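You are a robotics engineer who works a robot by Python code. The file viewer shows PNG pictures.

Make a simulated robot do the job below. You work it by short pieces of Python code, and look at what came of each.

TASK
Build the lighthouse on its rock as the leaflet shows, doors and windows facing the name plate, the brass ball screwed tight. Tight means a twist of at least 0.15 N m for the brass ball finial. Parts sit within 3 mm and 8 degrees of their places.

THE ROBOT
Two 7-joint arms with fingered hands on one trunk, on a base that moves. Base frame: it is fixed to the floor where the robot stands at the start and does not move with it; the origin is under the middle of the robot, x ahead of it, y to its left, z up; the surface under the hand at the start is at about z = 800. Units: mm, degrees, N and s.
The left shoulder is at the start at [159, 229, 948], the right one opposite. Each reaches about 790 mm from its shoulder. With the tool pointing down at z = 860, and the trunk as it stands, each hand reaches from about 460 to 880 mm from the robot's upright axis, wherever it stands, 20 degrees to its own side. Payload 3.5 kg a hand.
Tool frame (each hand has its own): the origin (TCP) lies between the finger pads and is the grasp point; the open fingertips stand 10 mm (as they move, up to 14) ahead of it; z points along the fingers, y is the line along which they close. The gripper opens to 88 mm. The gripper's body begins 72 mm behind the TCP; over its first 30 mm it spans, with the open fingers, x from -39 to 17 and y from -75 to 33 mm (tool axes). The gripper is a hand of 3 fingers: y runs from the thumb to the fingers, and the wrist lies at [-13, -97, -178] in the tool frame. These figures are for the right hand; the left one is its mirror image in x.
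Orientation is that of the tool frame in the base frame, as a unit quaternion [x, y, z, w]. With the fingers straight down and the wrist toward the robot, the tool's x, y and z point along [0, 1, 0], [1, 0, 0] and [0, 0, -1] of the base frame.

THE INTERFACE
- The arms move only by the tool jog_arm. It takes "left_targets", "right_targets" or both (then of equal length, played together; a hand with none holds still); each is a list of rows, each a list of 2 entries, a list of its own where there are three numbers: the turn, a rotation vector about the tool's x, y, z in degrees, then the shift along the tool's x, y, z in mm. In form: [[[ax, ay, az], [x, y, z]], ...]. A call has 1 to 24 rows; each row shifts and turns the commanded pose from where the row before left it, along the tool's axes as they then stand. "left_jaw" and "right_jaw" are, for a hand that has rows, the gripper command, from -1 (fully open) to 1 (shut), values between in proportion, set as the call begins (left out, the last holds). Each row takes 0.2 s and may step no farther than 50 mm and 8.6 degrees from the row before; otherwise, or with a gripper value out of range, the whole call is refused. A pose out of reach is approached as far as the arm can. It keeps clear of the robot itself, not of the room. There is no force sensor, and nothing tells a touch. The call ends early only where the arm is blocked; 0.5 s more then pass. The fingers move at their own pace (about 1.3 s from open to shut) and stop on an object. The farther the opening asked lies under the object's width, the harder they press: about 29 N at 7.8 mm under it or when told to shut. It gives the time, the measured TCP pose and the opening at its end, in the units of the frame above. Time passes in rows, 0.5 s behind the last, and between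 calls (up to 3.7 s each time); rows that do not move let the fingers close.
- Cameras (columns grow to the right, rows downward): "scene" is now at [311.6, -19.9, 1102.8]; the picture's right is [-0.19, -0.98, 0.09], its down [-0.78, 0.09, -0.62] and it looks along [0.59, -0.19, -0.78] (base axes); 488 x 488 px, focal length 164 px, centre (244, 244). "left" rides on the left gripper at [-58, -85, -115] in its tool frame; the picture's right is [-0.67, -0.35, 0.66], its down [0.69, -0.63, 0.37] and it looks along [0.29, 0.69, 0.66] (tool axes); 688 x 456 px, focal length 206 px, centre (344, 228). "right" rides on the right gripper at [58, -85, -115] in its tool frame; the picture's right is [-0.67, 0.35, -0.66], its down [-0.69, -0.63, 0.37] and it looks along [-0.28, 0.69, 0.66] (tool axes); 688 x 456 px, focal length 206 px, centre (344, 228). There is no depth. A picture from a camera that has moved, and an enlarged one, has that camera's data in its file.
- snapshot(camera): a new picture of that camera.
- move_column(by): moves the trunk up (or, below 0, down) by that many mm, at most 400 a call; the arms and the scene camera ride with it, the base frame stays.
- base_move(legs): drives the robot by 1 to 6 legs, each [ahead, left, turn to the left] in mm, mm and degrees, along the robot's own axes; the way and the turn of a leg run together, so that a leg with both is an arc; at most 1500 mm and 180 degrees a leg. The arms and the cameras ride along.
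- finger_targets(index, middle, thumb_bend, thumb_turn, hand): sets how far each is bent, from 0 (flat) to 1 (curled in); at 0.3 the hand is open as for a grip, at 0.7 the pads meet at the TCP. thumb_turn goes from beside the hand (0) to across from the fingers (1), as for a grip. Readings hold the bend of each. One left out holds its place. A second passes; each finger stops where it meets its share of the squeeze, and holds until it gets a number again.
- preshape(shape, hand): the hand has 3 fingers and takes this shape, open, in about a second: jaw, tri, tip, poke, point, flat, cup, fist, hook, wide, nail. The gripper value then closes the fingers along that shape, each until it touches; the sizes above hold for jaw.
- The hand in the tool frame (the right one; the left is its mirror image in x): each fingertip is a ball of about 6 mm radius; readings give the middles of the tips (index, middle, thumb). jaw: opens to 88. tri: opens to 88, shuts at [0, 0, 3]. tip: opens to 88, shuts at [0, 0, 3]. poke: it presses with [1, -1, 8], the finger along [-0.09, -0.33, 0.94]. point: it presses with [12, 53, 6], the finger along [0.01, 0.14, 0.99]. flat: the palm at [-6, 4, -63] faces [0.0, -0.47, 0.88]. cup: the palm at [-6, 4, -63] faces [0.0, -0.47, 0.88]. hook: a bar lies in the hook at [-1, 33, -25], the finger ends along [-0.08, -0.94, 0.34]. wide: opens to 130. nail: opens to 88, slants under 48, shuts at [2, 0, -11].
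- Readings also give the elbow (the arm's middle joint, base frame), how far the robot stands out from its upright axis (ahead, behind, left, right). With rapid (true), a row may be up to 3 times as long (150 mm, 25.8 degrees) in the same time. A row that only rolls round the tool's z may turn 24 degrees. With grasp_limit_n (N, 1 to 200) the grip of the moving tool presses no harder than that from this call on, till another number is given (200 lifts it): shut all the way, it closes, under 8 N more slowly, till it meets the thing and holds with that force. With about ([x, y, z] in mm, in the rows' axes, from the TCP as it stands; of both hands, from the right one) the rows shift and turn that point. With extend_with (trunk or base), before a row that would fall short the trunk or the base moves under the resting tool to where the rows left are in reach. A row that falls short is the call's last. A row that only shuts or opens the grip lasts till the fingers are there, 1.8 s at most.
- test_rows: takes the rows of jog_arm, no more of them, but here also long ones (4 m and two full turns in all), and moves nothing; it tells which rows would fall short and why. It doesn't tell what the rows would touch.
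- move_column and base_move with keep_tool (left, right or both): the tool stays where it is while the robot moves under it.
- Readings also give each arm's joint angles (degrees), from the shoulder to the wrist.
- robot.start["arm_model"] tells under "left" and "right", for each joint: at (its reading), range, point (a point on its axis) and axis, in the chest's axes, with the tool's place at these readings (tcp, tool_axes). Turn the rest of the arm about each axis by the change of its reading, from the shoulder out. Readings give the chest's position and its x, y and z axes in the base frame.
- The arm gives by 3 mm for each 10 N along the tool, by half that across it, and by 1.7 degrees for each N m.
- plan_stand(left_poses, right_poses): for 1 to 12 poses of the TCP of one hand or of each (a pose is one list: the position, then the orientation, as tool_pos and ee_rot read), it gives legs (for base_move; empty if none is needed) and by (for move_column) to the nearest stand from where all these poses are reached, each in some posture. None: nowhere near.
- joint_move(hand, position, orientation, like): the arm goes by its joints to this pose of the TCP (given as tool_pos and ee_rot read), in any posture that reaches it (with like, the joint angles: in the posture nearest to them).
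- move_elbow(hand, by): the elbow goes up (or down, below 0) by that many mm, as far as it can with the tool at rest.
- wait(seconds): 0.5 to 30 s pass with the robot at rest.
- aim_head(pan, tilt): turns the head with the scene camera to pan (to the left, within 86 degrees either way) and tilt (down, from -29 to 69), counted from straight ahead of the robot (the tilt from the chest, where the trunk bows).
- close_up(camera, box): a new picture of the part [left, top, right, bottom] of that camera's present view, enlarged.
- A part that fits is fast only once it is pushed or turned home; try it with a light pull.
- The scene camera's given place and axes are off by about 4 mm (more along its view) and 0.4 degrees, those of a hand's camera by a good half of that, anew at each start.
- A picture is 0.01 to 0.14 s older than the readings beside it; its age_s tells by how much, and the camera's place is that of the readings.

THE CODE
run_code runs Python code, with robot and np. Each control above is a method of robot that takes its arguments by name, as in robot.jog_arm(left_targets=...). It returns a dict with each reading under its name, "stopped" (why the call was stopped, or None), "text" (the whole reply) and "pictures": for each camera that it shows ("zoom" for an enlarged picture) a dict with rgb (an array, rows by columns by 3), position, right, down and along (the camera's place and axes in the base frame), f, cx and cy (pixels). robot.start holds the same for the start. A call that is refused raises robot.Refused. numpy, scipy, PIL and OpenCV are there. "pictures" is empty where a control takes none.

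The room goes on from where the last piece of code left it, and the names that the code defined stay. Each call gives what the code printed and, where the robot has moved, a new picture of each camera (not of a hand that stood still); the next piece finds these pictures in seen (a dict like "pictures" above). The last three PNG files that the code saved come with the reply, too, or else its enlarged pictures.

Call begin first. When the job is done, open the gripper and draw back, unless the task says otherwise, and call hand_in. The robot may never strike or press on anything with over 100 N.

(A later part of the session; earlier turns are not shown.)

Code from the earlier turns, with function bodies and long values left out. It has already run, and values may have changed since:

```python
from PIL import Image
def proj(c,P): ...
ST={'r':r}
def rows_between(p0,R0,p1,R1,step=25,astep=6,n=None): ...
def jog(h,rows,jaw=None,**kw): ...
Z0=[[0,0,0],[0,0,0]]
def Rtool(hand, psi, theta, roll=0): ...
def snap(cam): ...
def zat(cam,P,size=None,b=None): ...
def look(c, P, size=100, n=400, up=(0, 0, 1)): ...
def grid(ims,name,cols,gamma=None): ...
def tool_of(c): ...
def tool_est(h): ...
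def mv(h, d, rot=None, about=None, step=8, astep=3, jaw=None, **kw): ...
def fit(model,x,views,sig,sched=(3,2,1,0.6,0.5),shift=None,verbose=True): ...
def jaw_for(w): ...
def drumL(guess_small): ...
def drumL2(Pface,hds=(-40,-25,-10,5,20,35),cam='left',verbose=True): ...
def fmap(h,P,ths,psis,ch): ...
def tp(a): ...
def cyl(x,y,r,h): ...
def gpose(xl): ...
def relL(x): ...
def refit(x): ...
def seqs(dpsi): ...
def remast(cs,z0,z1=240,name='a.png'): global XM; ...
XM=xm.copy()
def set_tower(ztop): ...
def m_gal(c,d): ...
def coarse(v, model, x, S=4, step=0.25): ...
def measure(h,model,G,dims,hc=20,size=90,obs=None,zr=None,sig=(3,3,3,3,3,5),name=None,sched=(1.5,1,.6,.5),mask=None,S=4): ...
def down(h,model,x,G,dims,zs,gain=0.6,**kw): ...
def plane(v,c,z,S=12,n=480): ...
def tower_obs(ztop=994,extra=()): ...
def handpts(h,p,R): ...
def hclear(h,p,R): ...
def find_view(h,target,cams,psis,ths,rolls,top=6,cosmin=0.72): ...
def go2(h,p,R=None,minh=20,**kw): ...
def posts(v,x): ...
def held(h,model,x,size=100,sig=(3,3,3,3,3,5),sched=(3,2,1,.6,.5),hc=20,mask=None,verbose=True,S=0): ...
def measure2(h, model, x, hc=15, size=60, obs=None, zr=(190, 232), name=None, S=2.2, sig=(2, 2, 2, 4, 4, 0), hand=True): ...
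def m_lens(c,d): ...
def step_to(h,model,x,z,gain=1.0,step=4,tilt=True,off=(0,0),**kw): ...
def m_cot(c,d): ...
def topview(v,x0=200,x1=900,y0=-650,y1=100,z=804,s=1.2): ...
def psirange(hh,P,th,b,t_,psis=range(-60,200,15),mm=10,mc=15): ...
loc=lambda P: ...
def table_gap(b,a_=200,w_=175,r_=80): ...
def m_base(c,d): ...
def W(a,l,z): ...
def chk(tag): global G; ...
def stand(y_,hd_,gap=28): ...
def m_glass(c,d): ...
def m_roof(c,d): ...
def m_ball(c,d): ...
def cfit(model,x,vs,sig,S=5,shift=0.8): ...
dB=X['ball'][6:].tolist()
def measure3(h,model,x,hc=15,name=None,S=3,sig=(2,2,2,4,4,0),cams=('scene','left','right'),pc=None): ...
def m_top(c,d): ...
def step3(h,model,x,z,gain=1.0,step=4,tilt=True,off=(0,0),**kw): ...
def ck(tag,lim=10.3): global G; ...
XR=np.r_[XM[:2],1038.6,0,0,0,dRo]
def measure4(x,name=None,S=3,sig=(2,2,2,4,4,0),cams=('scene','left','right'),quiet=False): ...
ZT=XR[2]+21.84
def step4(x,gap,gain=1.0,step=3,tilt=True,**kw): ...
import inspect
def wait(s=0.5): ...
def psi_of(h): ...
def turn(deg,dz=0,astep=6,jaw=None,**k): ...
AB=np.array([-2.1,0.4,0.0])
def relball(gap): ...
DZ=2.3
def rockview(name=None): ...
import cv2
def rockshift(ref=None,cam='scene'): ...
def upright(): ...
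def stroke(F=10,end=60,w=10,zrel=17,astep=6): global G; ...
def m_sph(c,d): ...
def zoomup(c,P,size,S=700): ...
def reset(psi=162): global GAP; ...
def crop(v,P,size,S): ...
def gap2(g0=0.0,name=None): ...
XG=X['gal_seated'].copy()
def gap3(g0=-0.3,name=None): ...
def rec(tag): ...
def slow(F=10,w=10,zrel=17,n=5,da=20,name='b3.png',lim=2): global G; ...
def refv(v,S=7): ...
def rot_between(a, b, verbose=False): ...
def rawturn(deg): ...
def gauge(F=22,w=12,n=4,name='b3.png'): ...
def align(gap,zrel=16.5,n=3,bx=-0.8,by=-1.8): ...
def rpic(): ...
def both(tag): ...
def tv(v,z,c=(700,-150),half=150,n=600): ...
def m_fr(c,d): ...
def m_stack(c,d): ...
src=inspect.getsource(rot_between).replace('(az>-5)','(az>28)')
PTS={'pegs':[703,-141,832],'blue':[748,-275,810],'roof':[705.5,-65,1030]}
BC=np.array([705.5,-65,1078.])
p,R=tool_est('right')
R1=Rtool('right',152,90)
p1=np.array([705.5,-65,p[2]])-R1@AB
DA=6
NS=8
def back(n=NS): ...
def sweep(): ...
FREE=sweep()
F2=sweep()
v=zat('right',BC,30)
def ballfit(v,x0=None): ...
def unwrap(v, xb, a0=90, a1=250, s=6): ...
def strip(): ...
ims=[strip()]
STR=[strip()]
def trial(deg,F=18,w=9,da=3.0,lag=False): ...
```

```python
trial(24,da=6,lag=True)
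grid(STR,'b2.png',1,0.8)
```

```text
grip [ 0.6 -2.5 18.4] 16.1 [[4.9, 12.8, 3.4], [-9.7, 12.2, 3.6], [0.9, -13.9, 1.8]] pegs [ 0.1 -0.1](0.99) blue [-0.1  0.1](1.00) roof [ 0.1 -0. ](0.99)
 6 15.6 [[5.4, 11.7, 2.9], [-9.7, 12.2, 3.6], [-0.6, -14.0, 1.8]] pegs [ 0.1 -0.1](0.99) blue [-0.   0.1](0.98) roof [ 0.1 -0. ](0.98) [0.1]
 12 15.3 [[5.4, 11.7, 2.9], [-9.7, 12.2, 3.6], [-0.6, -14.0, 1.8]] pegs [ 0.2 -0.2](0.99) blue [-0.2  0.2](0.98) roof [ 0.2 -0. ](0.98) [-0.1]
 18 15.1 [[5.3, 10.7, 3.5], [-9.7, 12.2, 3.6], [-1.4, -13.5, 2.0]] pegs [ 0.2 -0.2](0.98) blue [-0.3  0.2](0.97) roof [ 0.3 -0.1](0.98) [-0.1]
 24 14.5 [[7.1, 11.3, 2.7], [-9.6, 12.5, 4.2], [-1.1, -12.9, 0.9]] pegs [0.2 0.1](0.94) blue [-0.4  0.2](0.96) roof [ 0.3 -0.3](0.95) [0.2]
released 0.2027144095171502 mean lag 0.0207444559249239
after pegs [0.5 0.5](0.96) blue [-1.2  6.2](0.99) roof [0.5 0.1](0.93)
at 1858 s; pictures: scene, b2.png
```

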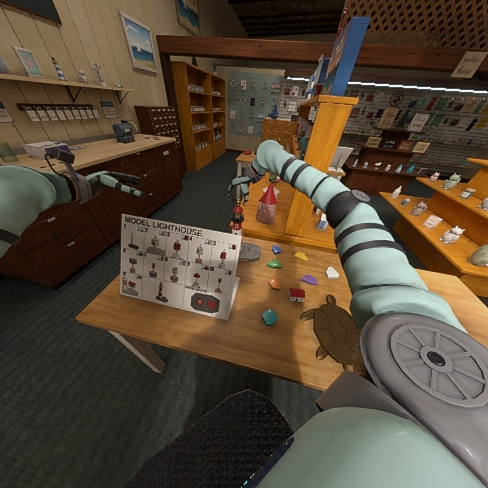

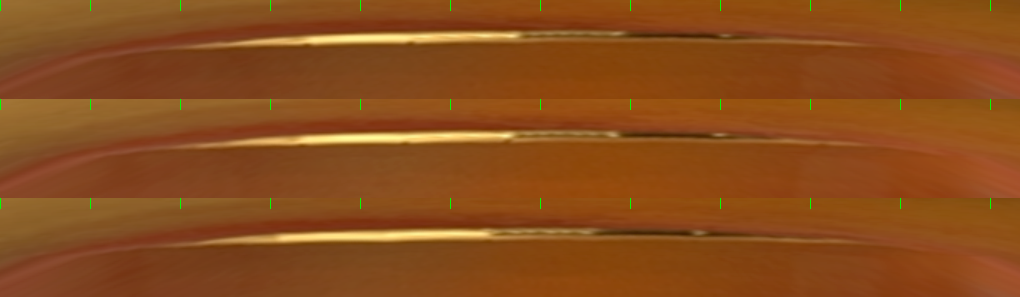

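```python
def relroof(prev=None):
    v=zat('right',[705.5,-65,1055],80);p,R=tool_of(v);xr=XR.copy()
    if prev is None:
        o,r_,u,s=coarse(v,m_roof,xr,7);d=o[0]*r_+o[1]*u;a=np.cross(r_,u);xr[:3]+=d-a*(d[2]-DZ)/a[2]
        xr=fit(m_roof,xr,[v],[1,1,1,0,0,0]+[0]*5,(1,.6,.4),verbose=False)
    else:
        xr[:3]=p+R@prev;best=None
        for dz in np.arange(-1,3.1,0.5):
            xx=xr.copy();xx[2]+=dz;s=coarse(v,m_roof,xx,0.5)[3]
            if best is None or s>best[0]: best=(s,xx)
        xr=fit(m_roof,best[1],[v],[.3,.3,2,0,0,0]+[0]*5,(1,.6,.4),verbose=False)
    return R.T@(xr[:3]-p),ST['inl'][0]
def pushtest(F,n=6,dz=1.5,w=9):
    RS=rockshift();print(relball(-0.3)[0]);a0,_=relroof();r=jog('right',[Z0]*6,jaw_for(w),grasp_limit_n=F);wait();a,k=relroof(a0);print('grip',a-a0,k,r['right_gripper_width'],r['right_fingertips'],rockshift(RS))
    ims=[]
    for i in range(n):
        r=jog('right',[[[0,0,0],[0,0,dz]]]);r=wait();a,k=relroof(a);s=rockshift(RS);moved=a0[2]-a[2]
        print('cmd %.1f moved %.1f lag %.1f'%(dz*(i+1),moved,dz*(i+1)-moved),(a-a0)[:2],k,r['right_gripper_width'],r['right_fingertips'],s)
        ims.append(look(zat('left',BC,70),BC-[0,0,4],60,300)['rgb'])
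        sh=[np.abs(np.array(t.split(']')[0].split(),float)).max() for t in s.split('[')[1:]]
        if sh[0]>1.5 or sh[2]>2 or moved>4.5: break
    jog('right',[[[0,0,0],[0,0,-(dz*(i+1)-moved)]]]);jog('right',[Z0]*3,jaw_for(44));jog('right',[[[0,0,0],[0,0,-moved]]]);wait();print('after',relroof(a0)[0]-a0,rockshift(RS));grid(ims,'b3.png',3,0.7)
print(align(-0.3,20.5,3,0.6,-2.2))
pushtest(18,n=8)
```

```text
[ 1.9 -3.1 20. ]
[ 1.9 -3.1 20. ]
grip [-0.1  0.2  1.8] 54 14.1 [[5.4, 11.8, 3.4], [-9.0, 10.8, 3.4], [0.3, -13.9, 2.5]] pegs [ 0.1 -0.1](0.99) blue [0.  0.1](1.00) roof [ 0.1 -0. ](0.98)
cmd 1.5 moved -2.8 lag 4.3 [-0.6  0.6] 70 14.1 [[5.4, 11.8, 3.4], [-9.0, 10.8, 3.4], [0.3, -13.9, 2.5]] pegs [ 0.1 -0.1](0.99) blue [-0.1  0.1](1.00) roof [0.1 0. ](0.98)
cmd 3.0 moved -3.1 lag 6.1 [-1.5  0.8] 81 14.1 [[5.4, 11.8, 3.4], [-10.3, 11.2, 3.2], [-0.7, -12.8, 2.3]] pegs [ 0.2 -0.1](0.99) blue [-0.2  0.2](0.99) roof [0.3 0. ](0.98)
cmd 4.5 moved -3.3 lag 7.8 [-1.8  0.8] 82 14.2 [[5.4, 11.8, 3.4], [-10.3, 11.2, 3.2], [-0.7, -12.8, 2.3]] pegs [ 0.4 -0.1](0.94) blue [-0.8  0.1](0.99) roof [0.6 0.3](0.94)
cmd 6.0 moved -3.3 lag 9.3 [-1.9  0.8] 82 14.2 [[5.4, 11.8, 3.4], [-10.3, 11.2, 3.2], [-0.7, -12.8, 2.3]] pegs [ 0.4 -0.1](0.93) blue [-0.8  0.1](0.99) roof [0.6 0.3](0.93)
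cmd 7.5 moved -3.0 lag 10.5 [-2.1  1. ] 80 14.2 [[5.4, 11.8, 3.4], [-10.3, 11.2, 3.2], [-0.7, -12.8, 2.3]] pegs [ 0.5 -0.1](0.94) blue [-0.8  0.2](0.99) roof [0.7 0.4](0.94)
cmd 9.0 moved -2.9 lag 11.9 [-2.3  0.9] 80 15.1 [[5.4, 11.8, 3.4], [-9.7, 11.5, 2.1], [-1.3, -13.3, 1.3]] pegs [ 0.4 -0.2](0.95) blue [-1.   0.2](0.99) roof [0.6 0.3](0.92)
cmd 10.5 moved -2.7 lag 13.2 [-2.3  0.8] 82 15.1 [[5.4, 11.8, 3.4], [-9.7, 11.5, 2.1], [-1.1, -13.3, 0.6]] pegs [ 0.3 -0.2](0.97) blue [-1.1  0.3](0.98) roof [0.6 0.4](0.94)
cmd 12.0 moved -2.5 lag 14.5 [-2.3  0.7] 79 15.2 [[5.4, 11.8, 3.4], [-9.7, 11.5, 2.1], [-1.1, -13.3, 0.6]] pegs [ 0.3 -0.2](0.97) blue [-1.2  0.3](0.98) roof [0.6 0.5](0.97)
after [-0.4 -0.1  1.3] pegs [-0.1 -0.1](0.98) blue [-0. -0.](1.00) roof [-0.  -0.1](0.99)
at 1874 s; pictures: scene, right, b3.png
```

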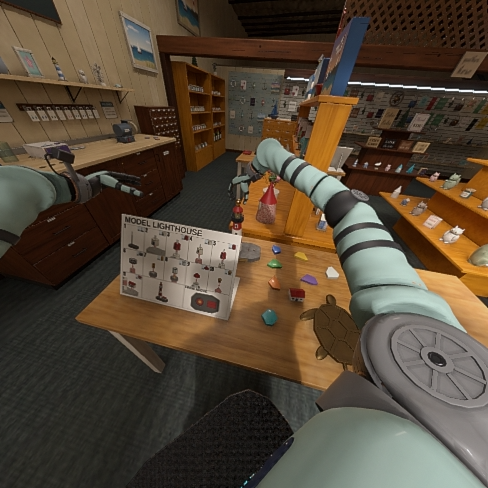

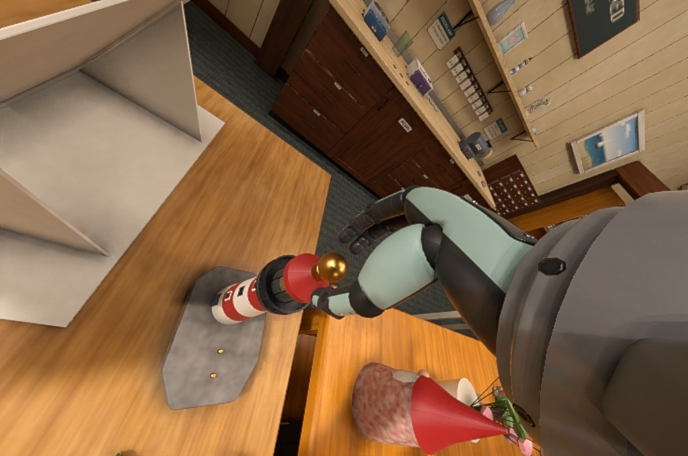

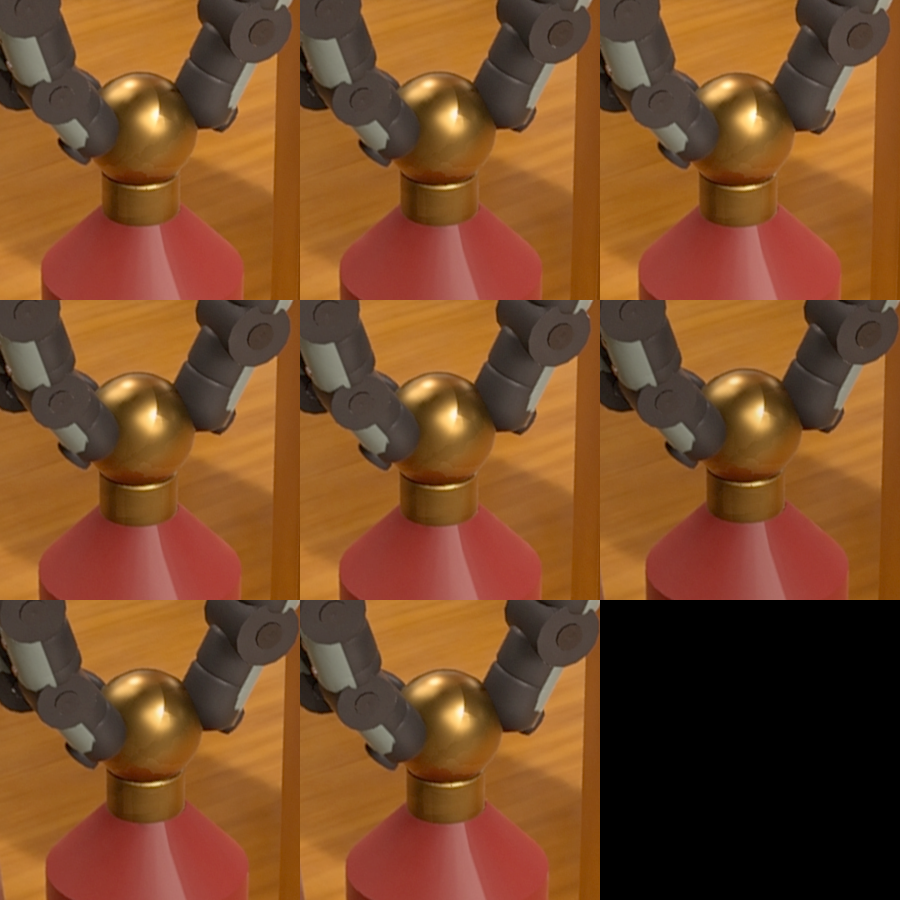

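```python
print(align(-0.3,19.5,3,0.6,-2.2))
def strip2():
    v=zat('right',BC-[0,0,4],36);xb=ballfit(v);return unwrap(v,xb,120,240),v,xb
def trial2(deg,F=18,w=9,da=3.0):
    RS=rockshift();b=relball(-0.3)[0];S=[strip2()]
    r=jog('right',[Z0]*6,jaw_for(w),grasp_limit_n=F);print('grip',b,r['right_gripper_width'],r['right_fingertips'],rockshift(RS));f0=np.array(r['right_fingertips']);S.append(strip2())
    n=int(round(deg/da));done=0
    for i in range(n):
        r=rawturn(da);done+=da;s=rockshift(RS);f=np.array(r['right_fingertips']);S.append(strip2())
        print(' %.0f'%done,r['right_gripper_width'],r['right_fingertips'],s)
        sh=[np.abs(np.array(t.split(']')[0].split(),float)).max() for t in s.split('[')[1:]]
        if sh[0]>2 or sh[2]>3 or np.abs(f-f0)[:,:2].max()>4.5: print('stop');break
    jog('right',[Z0]*3,jaw_for(44));wait();S.append(strip2())
    k=int(np.ceil((done+6)/7));jog('right',[[[0,0,-(done+6)/k],[0,0,0]]]*k,about=AB.tolist());rawturn(6);wait();S.append(strip2());print('after',rockshift(RS))
    grid([s[0][15:75] for s in S],'b2.png',1,0.7);return S
S=trial2(24)
grid([crop(s[1],s[2][:3]+[0,0,13],44,330) for s in S],'b3.png',4,0.7)
```

```text
[ 0.6 -1.6 19.3]
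grip [ 0.6 -1.6 19.3] 14.5 [[5.8, 11.0, 3.5], [-9.1, 12.7, 3.1], [0.8, -11.9, 2.1]] pegs [ 0.1 -0. ](0.98) blue [-0.   0.1](1.00) roof [0.2 0. ](0.97)
 3 13.8 [[7.5, 11.0, 3.7], [-9.1, 12.7, 3.1], [0.8, -11.9, 2.1]] pegs [ 0.1 -0.1](0.99) blue [-0.1  0.1](0.99) roof [0.1 0. ](0.99)
 6 13.8 [[7.3, 9.4, 3.0], [-9.1, 12.7, 3.1], [-0.6, -11.6, 1.9]] pegs [ 0.1 -0.1](0.99) blue [-0.1  0.1](0.99) roof [0.1 0. ](0.99)
 9 13.5 [[6.2, 10.3, 3.5], [-9.6, 12.8, 2.8], [0.3, -11.9, 1.6]] pegs [ 0.2 -0.1](0.94) blue [0.2 0.1](0.98) roof [0.5 0. ](0.97)
 12 13.5 [[6.2, 10.3, 3.5], [-9.6, 12.8, 2.8], [-0.5, -10.6, 0.7]] pegs [ 0.2 -0.1](0.95) blue [0.1 0.1](0.98) roof [0.5 0.1](0.95)
 15 13.5 [[5.6, 9.5, 1.9], [-8.9, 13.5, 3.1], [0.8, -11.0, 0.5]] pegs [ 0.2 -0.1](0.96) blue [0.1 0.2](0.98) roof [0.5 0.1](0.94)
 18 13.8 [[5.6, 9.5, 1.9], [-8.9, 14.5, 2.7], [2.4, -9.9, 0.9]] pegs [ 0.2 -0.2](0.99) blue [0.7 0.2](0.97) roof [ 0.4 -0.2](0.95)
 21 13.0 [[5.0, 9.4, 2.3], [-8.6, 13.5, 3.2], [3.9, -9.0, 1.1]] pegs [ 0.4 -0.4](0.93) blue [ 0.8 -0. ](0.97) roof [ 0.8 -0.4](0.96)
 24 13.1 [[5.0, 9.4, 2.3], [-8.6, 13.5, 3.2], [2.4, -8.8, 0.7]] pegs [ 0.8 -0.3](0.95) blue [0.9 0.1](0.98) roof [ 1.3 -0.4](0.94)
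after pegs [ 0.6 -0.3](0.95) blue [ 0.2 -0.3](0.99) roof [ 0.7 -0.5](0.98)
at 1888 s; pictures: scene, b2.png, b3.png
```

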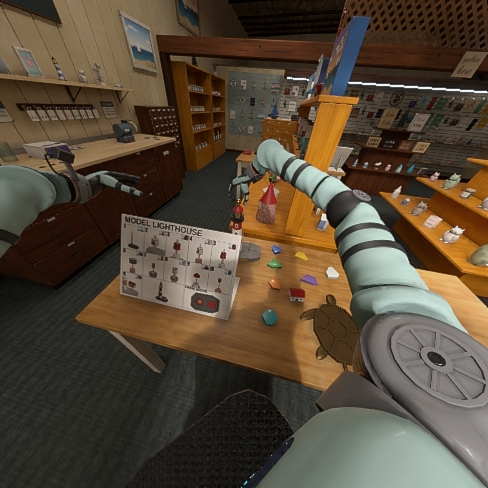

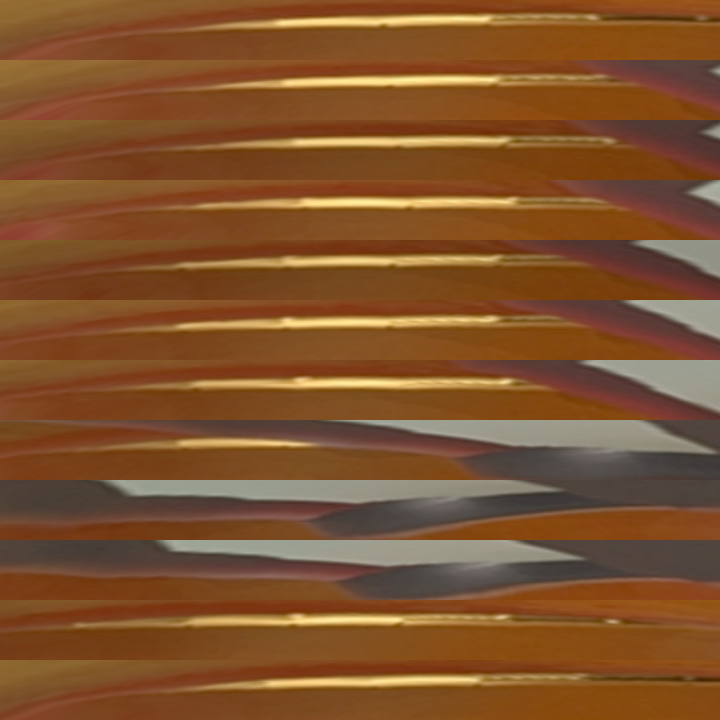

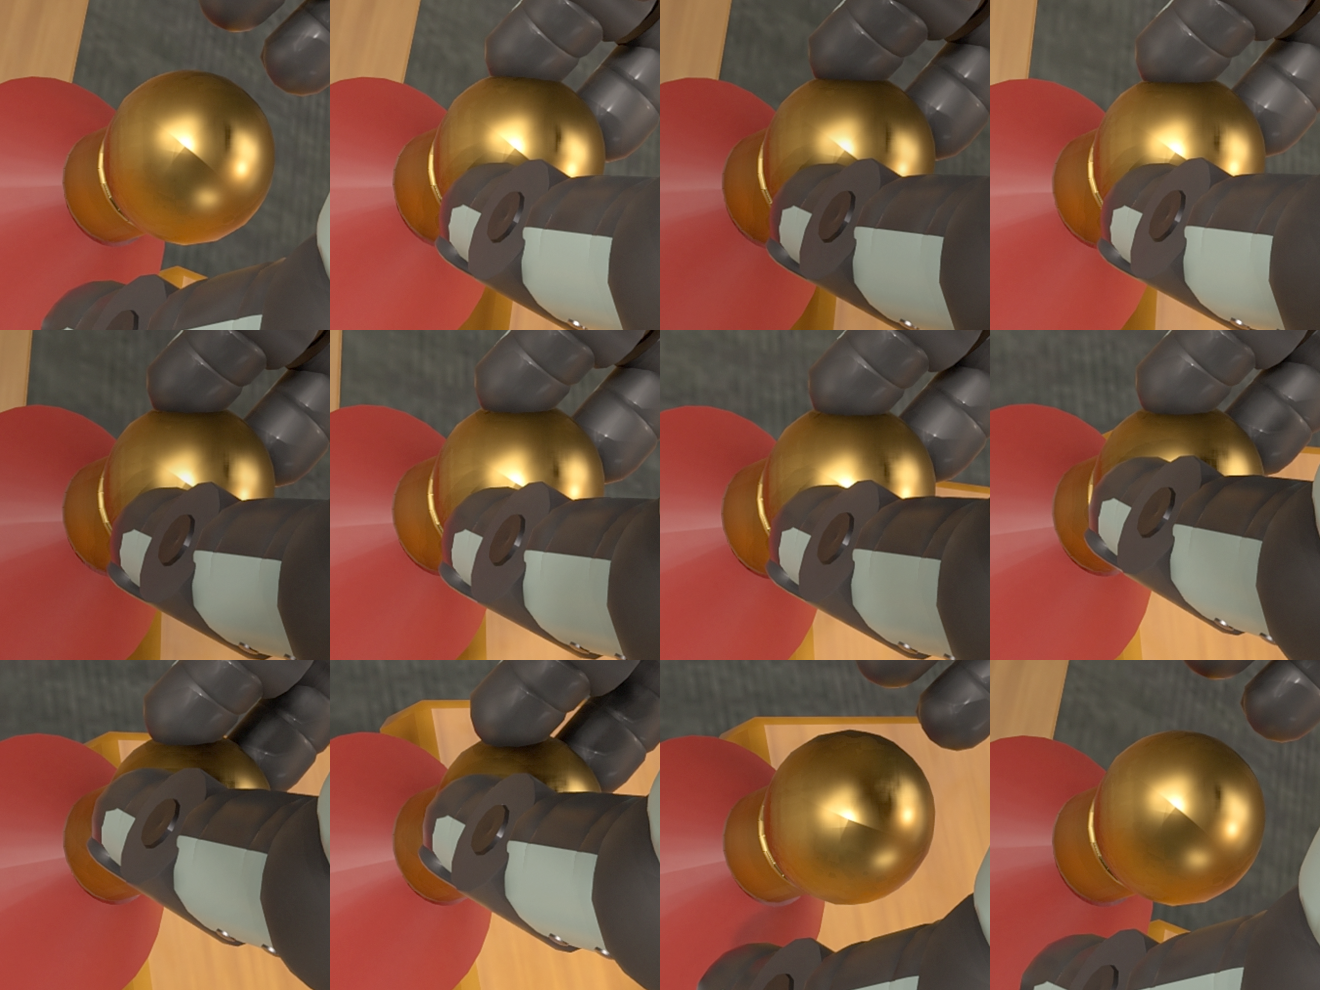

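```python
def m_lant(c,d):
    E=m_roof(c,XR[6:]);o=np.array([0,0,ZT-0.37-XR[2]])
    return E+[(P+o,T) for P,T in m_sph(c-o,dB)]
def rel3():
    v=zat('right',[XM[0],XM[1],1060],90);p,R=tool_of(v);xr=XR[:6].copy()
    o,r_,u,s=coarse(v,m_lant,xr,7);d=o[0]*r_+o[1]*u;a=np.cross(r_,u);xr[:3]+=d-a*(d[2]-DZ)/a[2]
    for it in range(3): xr=fit(m_lant,xr,[v],[4,4,4,0,0,0],(1,.6,.4),verbose=False)
    return R.T@(xr[:3]+[0,0,ZT-0.37-XR[2]+18.03]-p),ST['inl'][0]
with np.printoptions(precision=2):
    print(rel3(),rel3(),relball(-0.3)[0])
    for d in ([2,0,0],[0,0,-2],[-2,0,0],[0,0,2]):
        jog('right',[[[0,0,0],d]]);wait();print(d,rel3(),relball(-0.3)[0])
```

```text
(array([-2.36, -0.55,  3.73]), 73) (array([-2.35, -0.55,  3.72]), 72) [-1.2  -2.04 19.6 ]
[2, 0, 0] (array([-4.34, -0.02,  3.79]), 71) [-2.89 -1.87 18.87]
[0, 0, -2] (array([-4.08,  0.19,  5.38]), 78) [-2.24 -2.06 19.93]
[-2, 0, 0] (array([-1.86, -0.3 ,  5.53]), 76) [-1.64 -0.45 23.05]
[0, 0, 2] (array([-1.57, -0.12,  3.86]), 75) [-0.31 -1.63 19.34]
at 1892 s; pictures: scene, 5063_zoom.png, 5067_zoom.png, 5069_zoom.png
```

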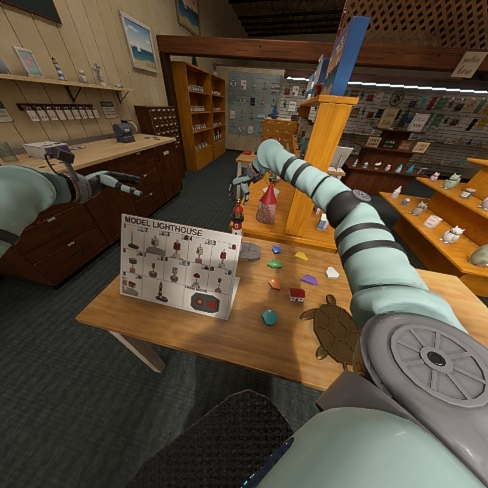

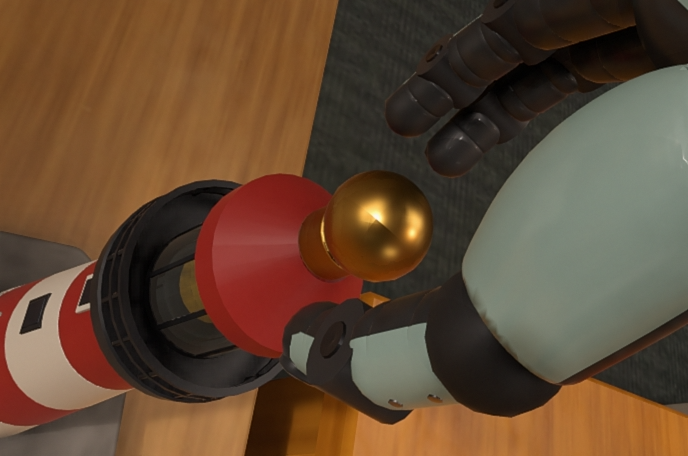

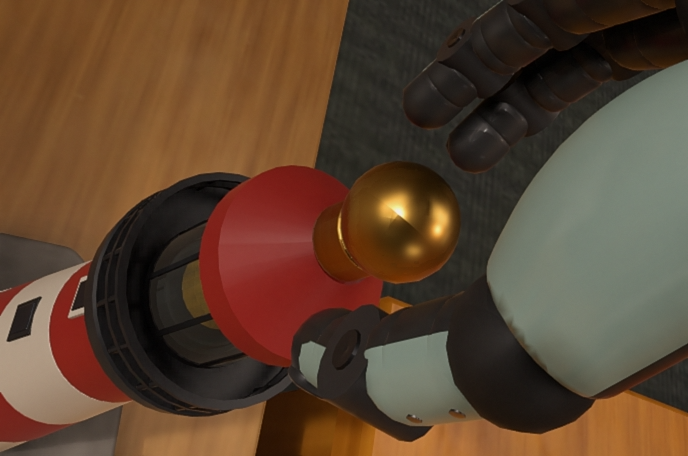

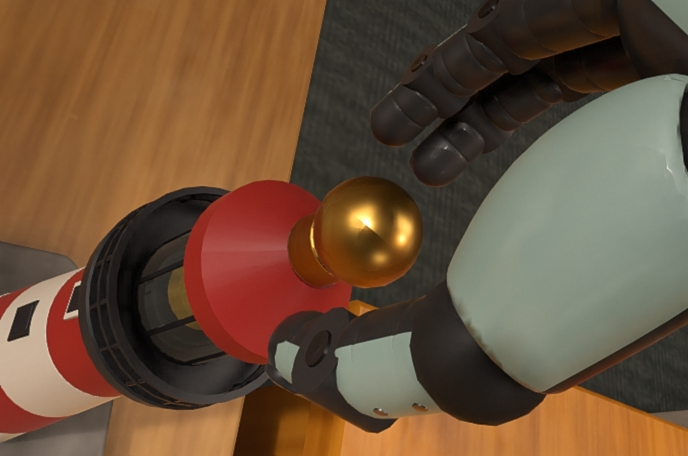

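```python
def circ(f):
    f=np.array(f)[:,:2];A=2*(f[1:]-f[0]);b=(f[1:]**2).sum(1)-(f[0]**2).sum();c=np.linalg.solve(A,b);return c,np.linalg.norm(f[0]-c)
C=[]
with np.printoptions(precision=2):
    for i in range(4):
        r=jog('right',[Z0]*5,jaw_for(10),grasp_limit_n=9);c,Rr=circ(r['right_fingertips']);a=rel3();C.append(c-a[0][:2]);print(r['right_gripper_width'],r['right_fingertips'],c,round(Rr,1),a)
        if i==0: grid([look(zat('left',BC,70),BC-[0,0,4],60,450)['rgb'],look(zat('scene',BC,70),BC-[0,0,4],60,450)['rgb']],'b3.png',2,0.7)
        jog('right',[Z0]*2,jaw_for(32));print('   open',rel3())
    print(np.mean(C,0))
```

```text
17.0 [[6.1, 12.4, 3.0], [-8.6, 13.7, 3.6], [-0.3, -14.3, 1.7]] [-2.38  0.31] 14.8 (array([-2.61, -1.08,  5.38]), 88)
   open (array([-2.49, -0.24,  4.79]), 88)
15.9 [[5.2, 12.6, 2.9], [-9.2, 15.9, 3.4], [-0.3, -14.4, 1.7]] [-5.12  0.64] 15.8 (array([-2.91, -0.67,  5.4 ]), 93)
   open (array([-2.47, -0.35,  4.72]), 84)
16.3 [[4.2, 11.8, 2.0], [-9.7, 14.6, 2.1], [0.9, -13.1, 2.3]] [-5.33  0.39] 14.9 (array([-2.83, -1.04,  5.41]), 90)
   open (array([-2.58, -0.3 ,  4.93]), 87)
16.2 [[5.6, 12.1, 3.2], [-9.1, 14.5, 2.8], [0.9, -13.1, 2.4]] [-3.79  0.81] 14.7 (array([-2.87, -0.88,  5.57]), 91)
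   open (array([-2.53, -0.31,  4.83]), 87)
[-1.35  1.46]
at 1905 s; pictures: scene, right, b3.png
```

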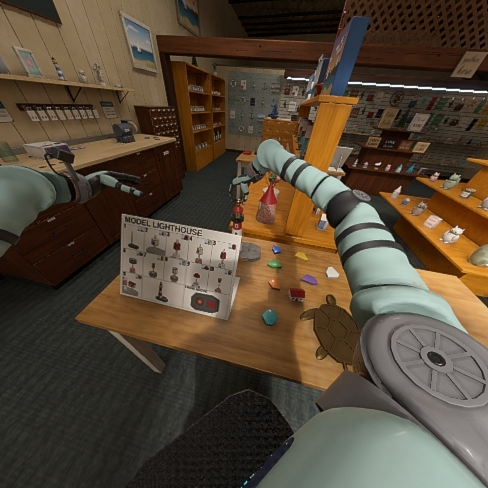

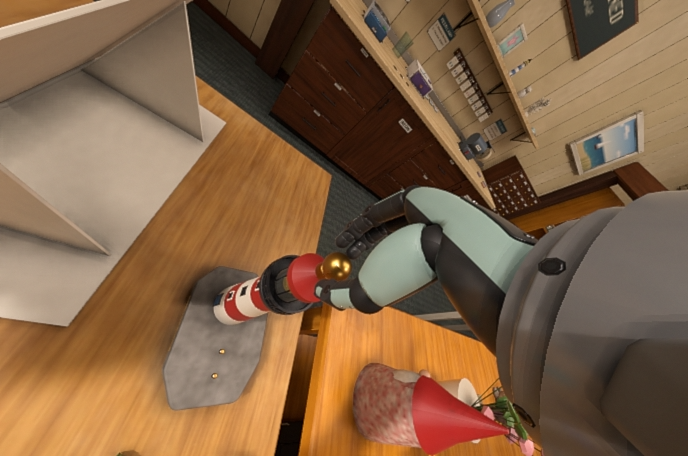

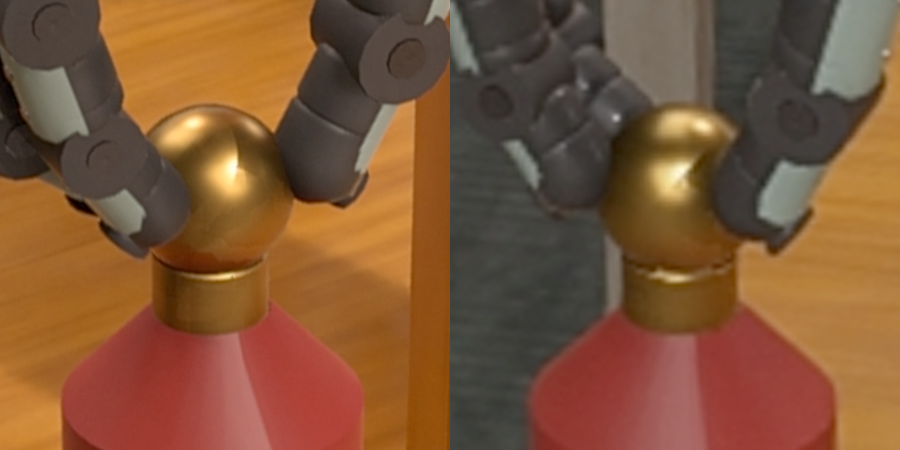

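```python
def align3(t=(1.0,-0.9,4.5),n=5):
    for i in range(n):
        e=rel3()[0]-t
        if np.abs(e).max()<0.45: break
        jog('right',[[[0,0,0],(e*0.9).tolist()]]);wait()
    return rel3()[0]
def hard(F,deg=9,w=7,press=1.5,t=(1.0,-0.9,4.5),da=3):
    b=align3(t);RS=rockshift();S=[strip2()];ims=[]
    def rep(tag):
        r=ST['r'];s=rockshift(RS);c=circ(r['right_fingertips']);print(tag,r['right_gripper_width'],r['right_fingertips'],c[0],round(c[1],1),rel3()[0],s);S.append(strip2())
        sh=[np.abs(np.array(t.split(']')[0].split(),float)).max() for t in s.split('[')[1:]];return sh[0]>2 or sh[2]>2.5 or abs(c[0][0]+1)>5
    print('at',b);jog('right',[Z0]*4,jaw_for(11),grasp_limit_n=10);jog('right',[[[0,0,0],[0,0,press]]]);rep('10 N')
    jog('right',[Z0]*2,jaw_for(w),grasp_limit_n=F);bad=rep('%d N'%F);done=0
    while not bad and done<deg-0.1:
        rawturn(da);done+=da;bad=rep(' %d deg'%done)
    jog('right',[[[0,0,0],[0,0,-press]]]+[Z0]*2,jaw_for(40));wait()
    k=int(np.ceil((done+6)/7));jog('right',[[[0,0,-(done+6)/k],[0,0,0]]]*k,about=AB.tolist());rawturn(6);wait();S.append(strip2());print('after',rockshift(RS),'bad',bad)
    grid([s[0][15:75] for s in S],'b2.png',1,0.7);grid([crop(s[1],s[2][:3]+[0,0,13],44,300) for s in S],'b3.png',4,0.7);return S
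S=hard(24)
```

```text
at [ 1.2 -1.   5.2]
10 N 16.4 [[3.8, 13.6, 4.6], [-9.4, 11.7, 1.5], [0.2, -13.5, 2.1]] [-1.   0.5] 14.0 [ 1.  -1.2  5.3] pegs [ 0.1 -0. ](0.98) blue [0.  0.1](1.00) roof [ 0.1 -0. ](0.97)
24 N 11.2 [[7.0, 8.2, 2.7], [-11.3, 15.1, 3.1], [-2.7, -9.1, 0.6]] [-5.2  3.7] 13.0 [-7.1 -0.5  6.5] pegs [-0.2 -0.8](0.95) blue [-0.7  0.1](0.99) roof [ 0.2 -0.8](0.93)
 3 deg 8.9 [[5.1, 2.2, 1.2], [-9.9, 13.7, 2.8], [4.8, -5.4, 0.5]] [-9.3 -1. ] 14.8 [-3.2 -6.2  1.5] pegs [ 2.  -2.5](0.92) blue [0.9 0.4](0.99) roof [ 3.2 -3.8](0.90)
after pegs [ 2.  -2.3](0.90) blue [-0.  0.](1.00) roof [ 2.6 -3.9](0.90) bad True
at 1918 s; pictures: scene, right, b2.png, b3.png
```

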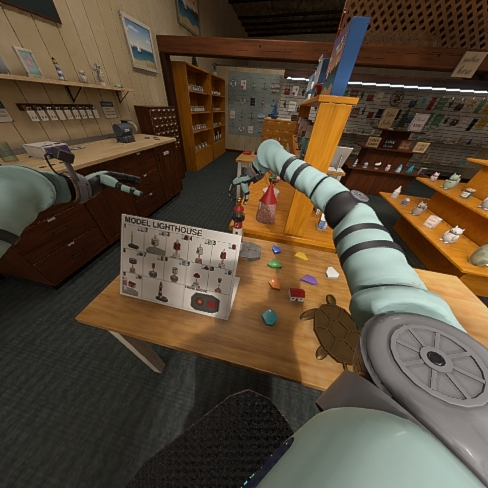

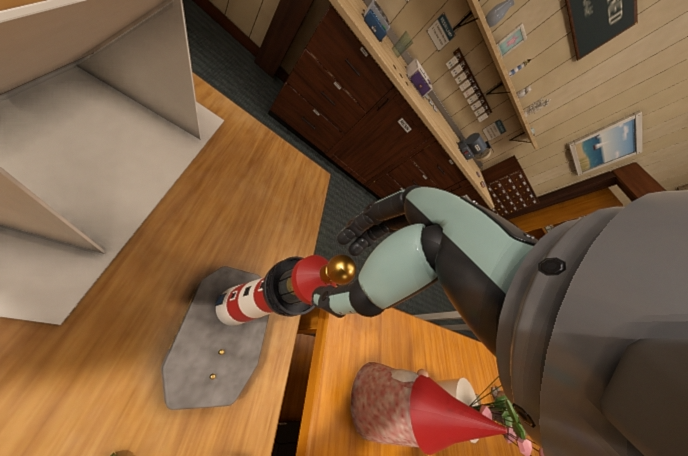

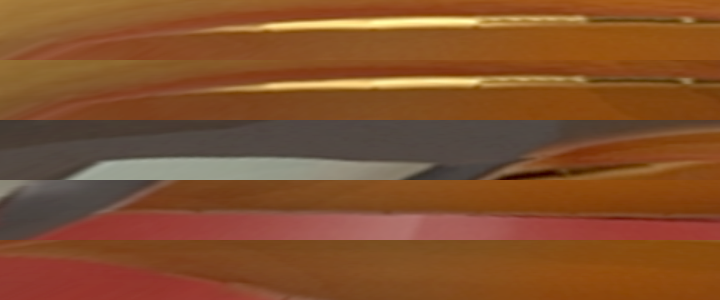

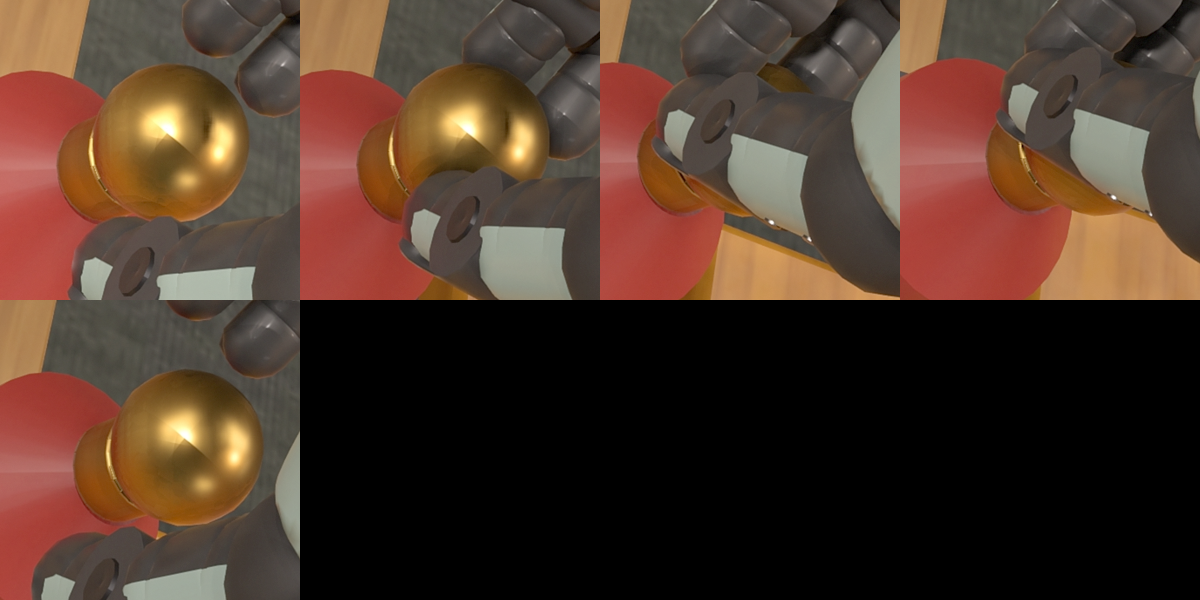

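```python
jog('right',[Z0]*2,jaw_for(56),grasp_limit_n=18);mv('right',[0,0,35]);wait()
def relocate(guess,name='b1.png'):
    global BC,PTS
    vs=[zat(c,[guess[0],guess[1],1045],130) for c in ('scene','left','right')];P=[]
    for v in vs:
        xr=XR[:6].copy();xr[:2]=guess;o,r_,u,s=coarse(v,m_lant,xr,8);d=o[0]*r_+o[1]*u;a=np.cross(r_,u);xr[:3]+=d-a*d[2]/a[2]
        xr=fit(m_lant,xr,[v],[3,3,0,0,0,0],(1,.6,.5),verbose=False);P.append(xr[:2]);print(v['cam'],xr[:2],ST['inl'])
    XM[:2]=XR[:2]=XG[:2]=np.mean(P,0);BC=np.r_[XM[:2],1078.];PTS['roof']=[XM[0],XM[1],1030]
    tower_obs(994,extra=[(28,995),(28,1005),(28,1014),(18,1025),(21,1038),(21,1046),(12,1056),(11,1078)])
    vr=zat('right',[700,-120,830],300);grid([tv(zat('scene',[700,-100,830],260),827),tv(vr,827)],name,2,0.8)
relocate([713,-68]);print(XM[:2])
```

```text
scene [715.7 -68.1] [96]
left [716.4 -68.2] [106]
right [715.9 -69.2] [96]
[716.  -68.5]
at 1921 s; pictures: scene, right, b1.png
```

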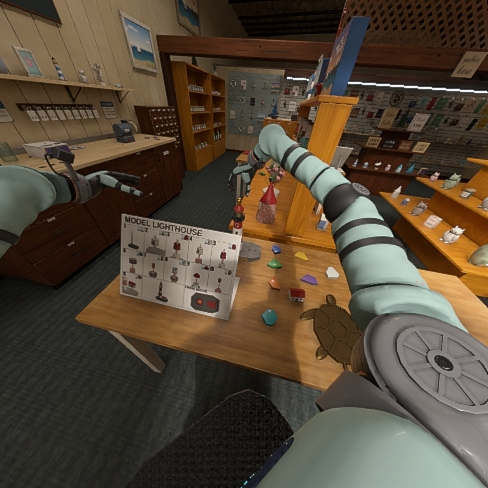

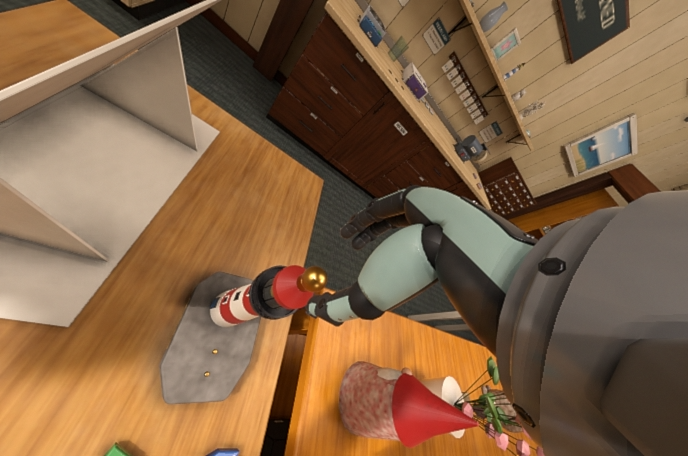

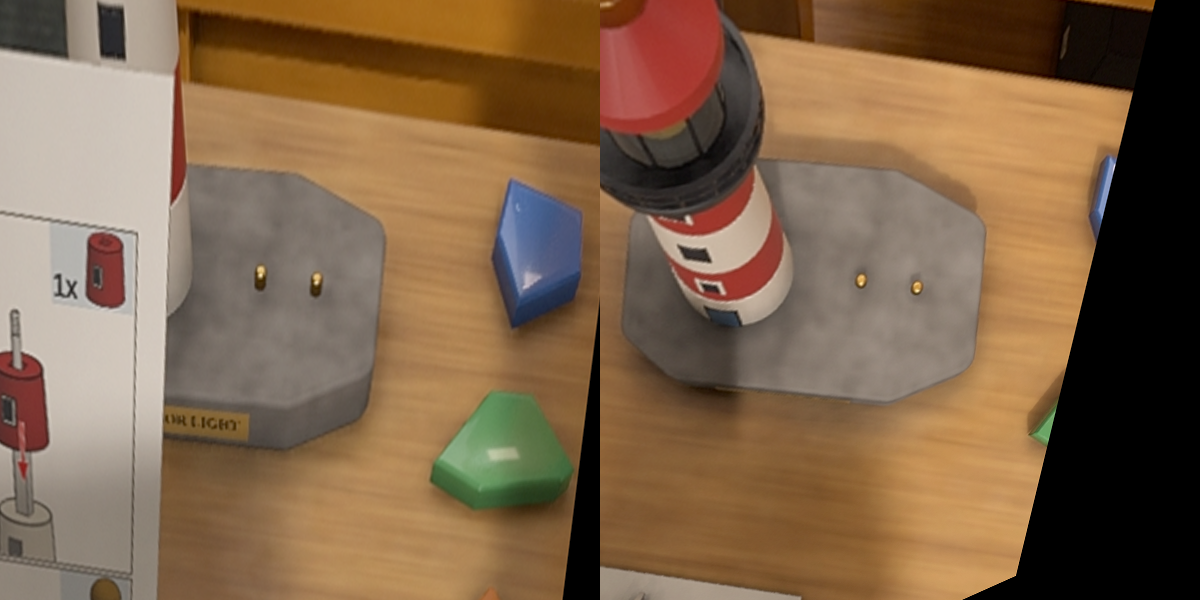

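```python
PTS['pegs']=[706,-144,832]
p,R=tool_est('right');p1=np.array([XM[0],XM[1],p[2]])-R@[-0.5,-0.9,0];mv('right',p1-p);jog('right',[Z0],jaw_for(40));wait();print(rel3());mv('right',[0,0,-22]);wait();print(rel3())
mv('right',[0,0,-10]);wait();print(align3((0.3,-0.9,2.0)))
def pushtest2(F,w,n=8,dz=1.5):
    RS=rockshift();a0=rel3()[0];r=jog('right',[Z0]*6,jaw_for(w),grasp_limit_n=F);wait();a1,k=rel3();print('grip',a0,a1,k,r['right_gripper_width'],r['right_fingertips'],rockshift(RS))
    ims=[look(zat('left',BC,70),BC-[0,0,4],60,300)['rgb']]
    for i in range(n):
        r=jog('right',[[[0,0,0],[0,0,dz]]]);r=wait();a,k=rel3();s=rockshift(RS);moved=a0[2]-a[2]
        print('cmd %.1f moved %.1f lag %.1f'%(dz*(i+1),moved,dz*(i+1)-moved),a,k,r['right_gripper_width'],r['right_fingertips'],s)
        ims.append(look(zat('left',BC,70),BC-[0,0,4],60,300)['rgb'])
        sh=[np.abs(np.array(t.split(']')[0].split(),float)).max() for t in s.split('[')[1:]]
        if sh[0]>1.5 or sh[2]>2 or moved>3.5: break
    jog('right',[[[0,0,0],[0,0,-(dz*(i+1)-moved)]]]);jog('right',[Z0]*3,jaw_for(40));print('open',rel3());jog('right',[[[0,0,0],[0,0,-moved]]]);wait();print('after',rel3(),rockshift(RS));grid(ims,'b3.png',3,0.7)
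pushtest2(16,13)
```

```text
(array([-1.1, -0.8, 39.3]), 93)
(array([-1.9,  0.7, 18. ]), 92)
[-0.  -0.9  3.5]
grip [ 0.7 -1.2  2.4] [-0.6 -1.3  4.8] 86 14.9 [[4.9, 12.4, 3.0], [-8.6, 12.0, 3.2], [0.3, -13.7, 1.9]] pegs [ 0.1 -0.1](0.99) blue [-0.   0.1](1.00) roof [0.2 0. ](0.98)
cmd 1.5 moved -2.3 lag 3.8 [-0.6 -1.3  4.6] 85 15.0 [[5.3, 13.9, 3.9], [-8.6, 12.0, 3.2], [0.3, -13.7, 1.9]] pegs [ 0.2 -0.1](0.98) blue [-0.3  0.2](0.99) roof [0.2 0. ](0.98)
cmd 3.0 moved -2.1 lag 5.1 [-0.4 -1.4  4.4] 89 15.0 [[5.3, 13.9, 3.9], [-8.6, 12.0, 3.2], [0.0, -14.2, 2.7]] pegs [0.3 0. ](0.97) blue [-0.5  0. ](0.98) roof [0.4 0.4](0.96)
cmd 4.5 moved -1.8 lag 6.3 [-0.4 -1.5  4.2] 88 15.0 [[5.3, 13.9, 3.9], [-8.6, 12.0, 3.2], [0.0, -14.2, 2.7]] pegs [ 0.4 -0. ](0.95) blue [-0.7  0.1](0.99) roof [0.6 0.4](0.96)
cmd 6.0 moved -1.4 lag 7.4 [-0.7 -1.6  3.8] 87 17.1 [[4.7, 12.7, 3.4], [-9.2, 12.5, 2.0], [0.0, -14.2, 2.7]] pegs [ 0.4 -0.1](0.94) blue [-0.8  0.1](0.99) roof [0.6 0.5](0.96)
cmd 7.5 moved -1.2 lag 8.7 [-1.2 -1.4  3.6] 87 16.8 [[4.7, 12.7, 3.4], [-9.7, 12.5, 2.4], [-0.1, -13.7, 2.1]] pegs [ 0.5 -0.1](0.93) blue [-0.9  0.2](0.99) roof [0.7 0.5](0.96)
cmd 9.0 moved -0.5 lag 9.5 [-1.1 -1.3  2.9] 86 17.1 [[5.6, 13.9, 2.9], [-9.7, 12.5, 2.4], [-0.1, -13.7, 2.1]] pegs [ 0.6 -0.2](0.93) blue [-1.   0.3](0.99) roof [0.9 0.5](0.97)
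cmd 10.5 moved 10.2 lag 0.3 [-1.3 -0.9 -7.9] 83 12.2 [[4.6, 10.4, 2.4], [-9.6, 11.0, 2.6], [1.2, -11.8, 2.5]] pegs [-0.2 -0.6](0.94) blue [0.1 0. ](0.99) roof [ 0.1 -0.8](0.94)
open (array([-0.5, -0.7, -7.7]), 79)
after (array([-0.8, -0.4,  2.8]), 86) pegs [-0.1 -0.6](0.95) blue [ 0. -0.](1.00) roof [ 0.1 -0.9](0.98)
at 1943 s; pictures: scene, right, b3.png
```

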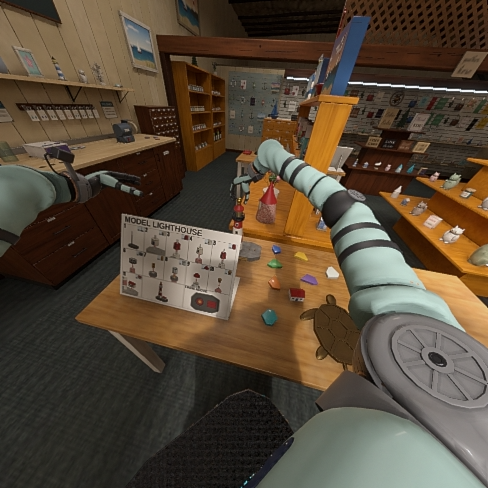

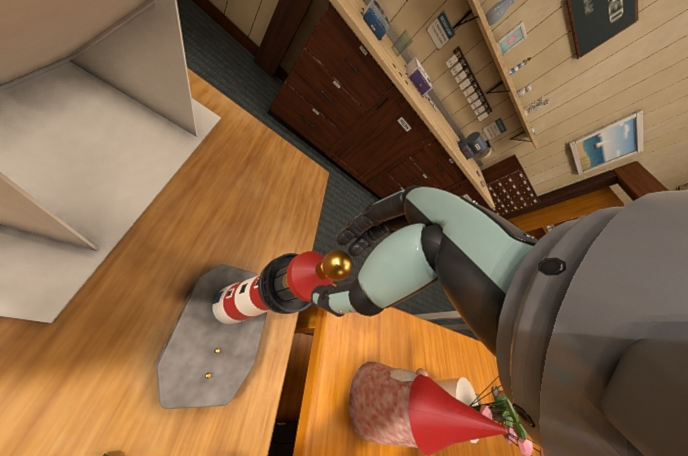

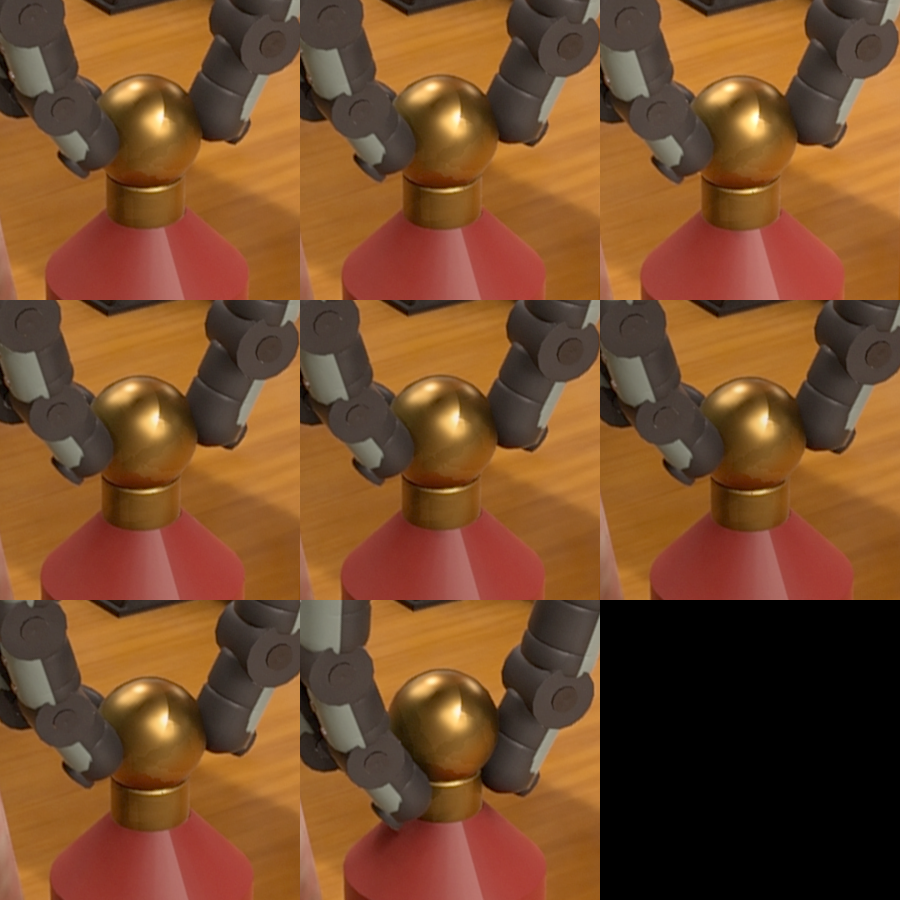

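```python
def goback(d=8): jog('right',[[[0,0,-(d+4)/2],[0,0,0]]]*2,about=AB.tolist());rawturn(4);wait()
AB=np.array([-1.5,0.3,0.0])
print(align3((0.3,-1.1,2.3)));goback(0)
A0=snap('right');rawturn(8);wait();B0=snap('right');goback()
RES=[];STR=[strip2()[0][15:75]]
def cyc(F=18,w=13,deg=8,grip=True):
    RS=rockshift();a=rel3()[0];yz=lambda ref:rot_between(ref,snap('right'))[0][2]
    y0=yz(A0)
    if grip: r=jog('right',[Z0]*4,jaw_for(w),grasp_limit_n=F)
    else: wait()
    y1=yz(A0);r=rawturn(deg);y2=yz(B0);tips=r['right_fingertips'];b=rel3()[0];wait();y3=yz(B0)
    jog('right',[Z0]*2,jaw_for(34));wait();y4=yz(B0);goback(deg);STR.append(strip2()[0][15:75])
    with np.printoptions(precision=2): print('grip' if grip else 'free',np.array([y0,y1,y2,y3,y4]),a,b,r['right_gripper_width'],tips,rockshift(RS))
    RES.append((grip,F,y0,y1,y2,y3,y4))
for g in (False,True,False,True):
    cyc(grip=g)
    if np.abs(rel3()[0]-[0.3,-1.1,2.3]).max()>1.2: print('re',align3((0.3,-1.1,2.3)));goback(0)
grid(STR,'b2.png',1,0.7)
```

```text
[ 0.6 -0.8  1.5]
free [ 0.19  0.2  -0.32 -0.37 -0.39] [-0.31 -0.6   2.69] [ 0.31 -0.52  2.62] 38.5 [[5.0, 25.0, 4.0], [-9.8, 25.1, 3.2], [-0.8, -26.9, 2.5]] pegs [-0.6 -0. ](0.92) blue [ 1.3 -6.3](0.99) roof [-0.5 -1. ](0.97)
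grip [ 0.14  0.18 -0.27 -0.37 -0.29] [-0.47 -0.16  3.25] [-0.85 -0.2   2.23] 16.5 [[6.0, 13.8, 2.9], [-9.1, 14.2, 3.0], [-1.3, -13.7, 2.0]] pegs [0. 0.](1.00) blue [-0. -0.](1.00) roof [0. 0.](1.00)
re [ 0.6 -1.3  2.2]
free [ 0.18  0.18 -0.08 -0.14 -0.15] [ 0.63 -1.95  2.51] [ 0.41 -2.42  2.61] 33.1 [[4.7, 22.0, 4.2], [-9.5, 22.9, 3.7], [0.2, -23.0, 2.2]] pegs [-0.4 -0.4](0.96) blue [ 0.6 -2.3](0.98) roof [-0.4 -0.6](0.94)
grip [ 0.42  0.46 -0.23 -0.06 -0.02] [ 0.9  -1.84  2.61] [ 0.8  -2.14  1.73] 16.2 [[5.7, 13.3, 2.5], [-9.1, 11.4, 2.1], [-1.8, -15.8, 2.0]] pegs [-0.1 -0. ](0.99) blue [0. 0.](1.00) roof [-0. -0.](0.99)
at 1980 s; pictures: scene, right, b2.png
```

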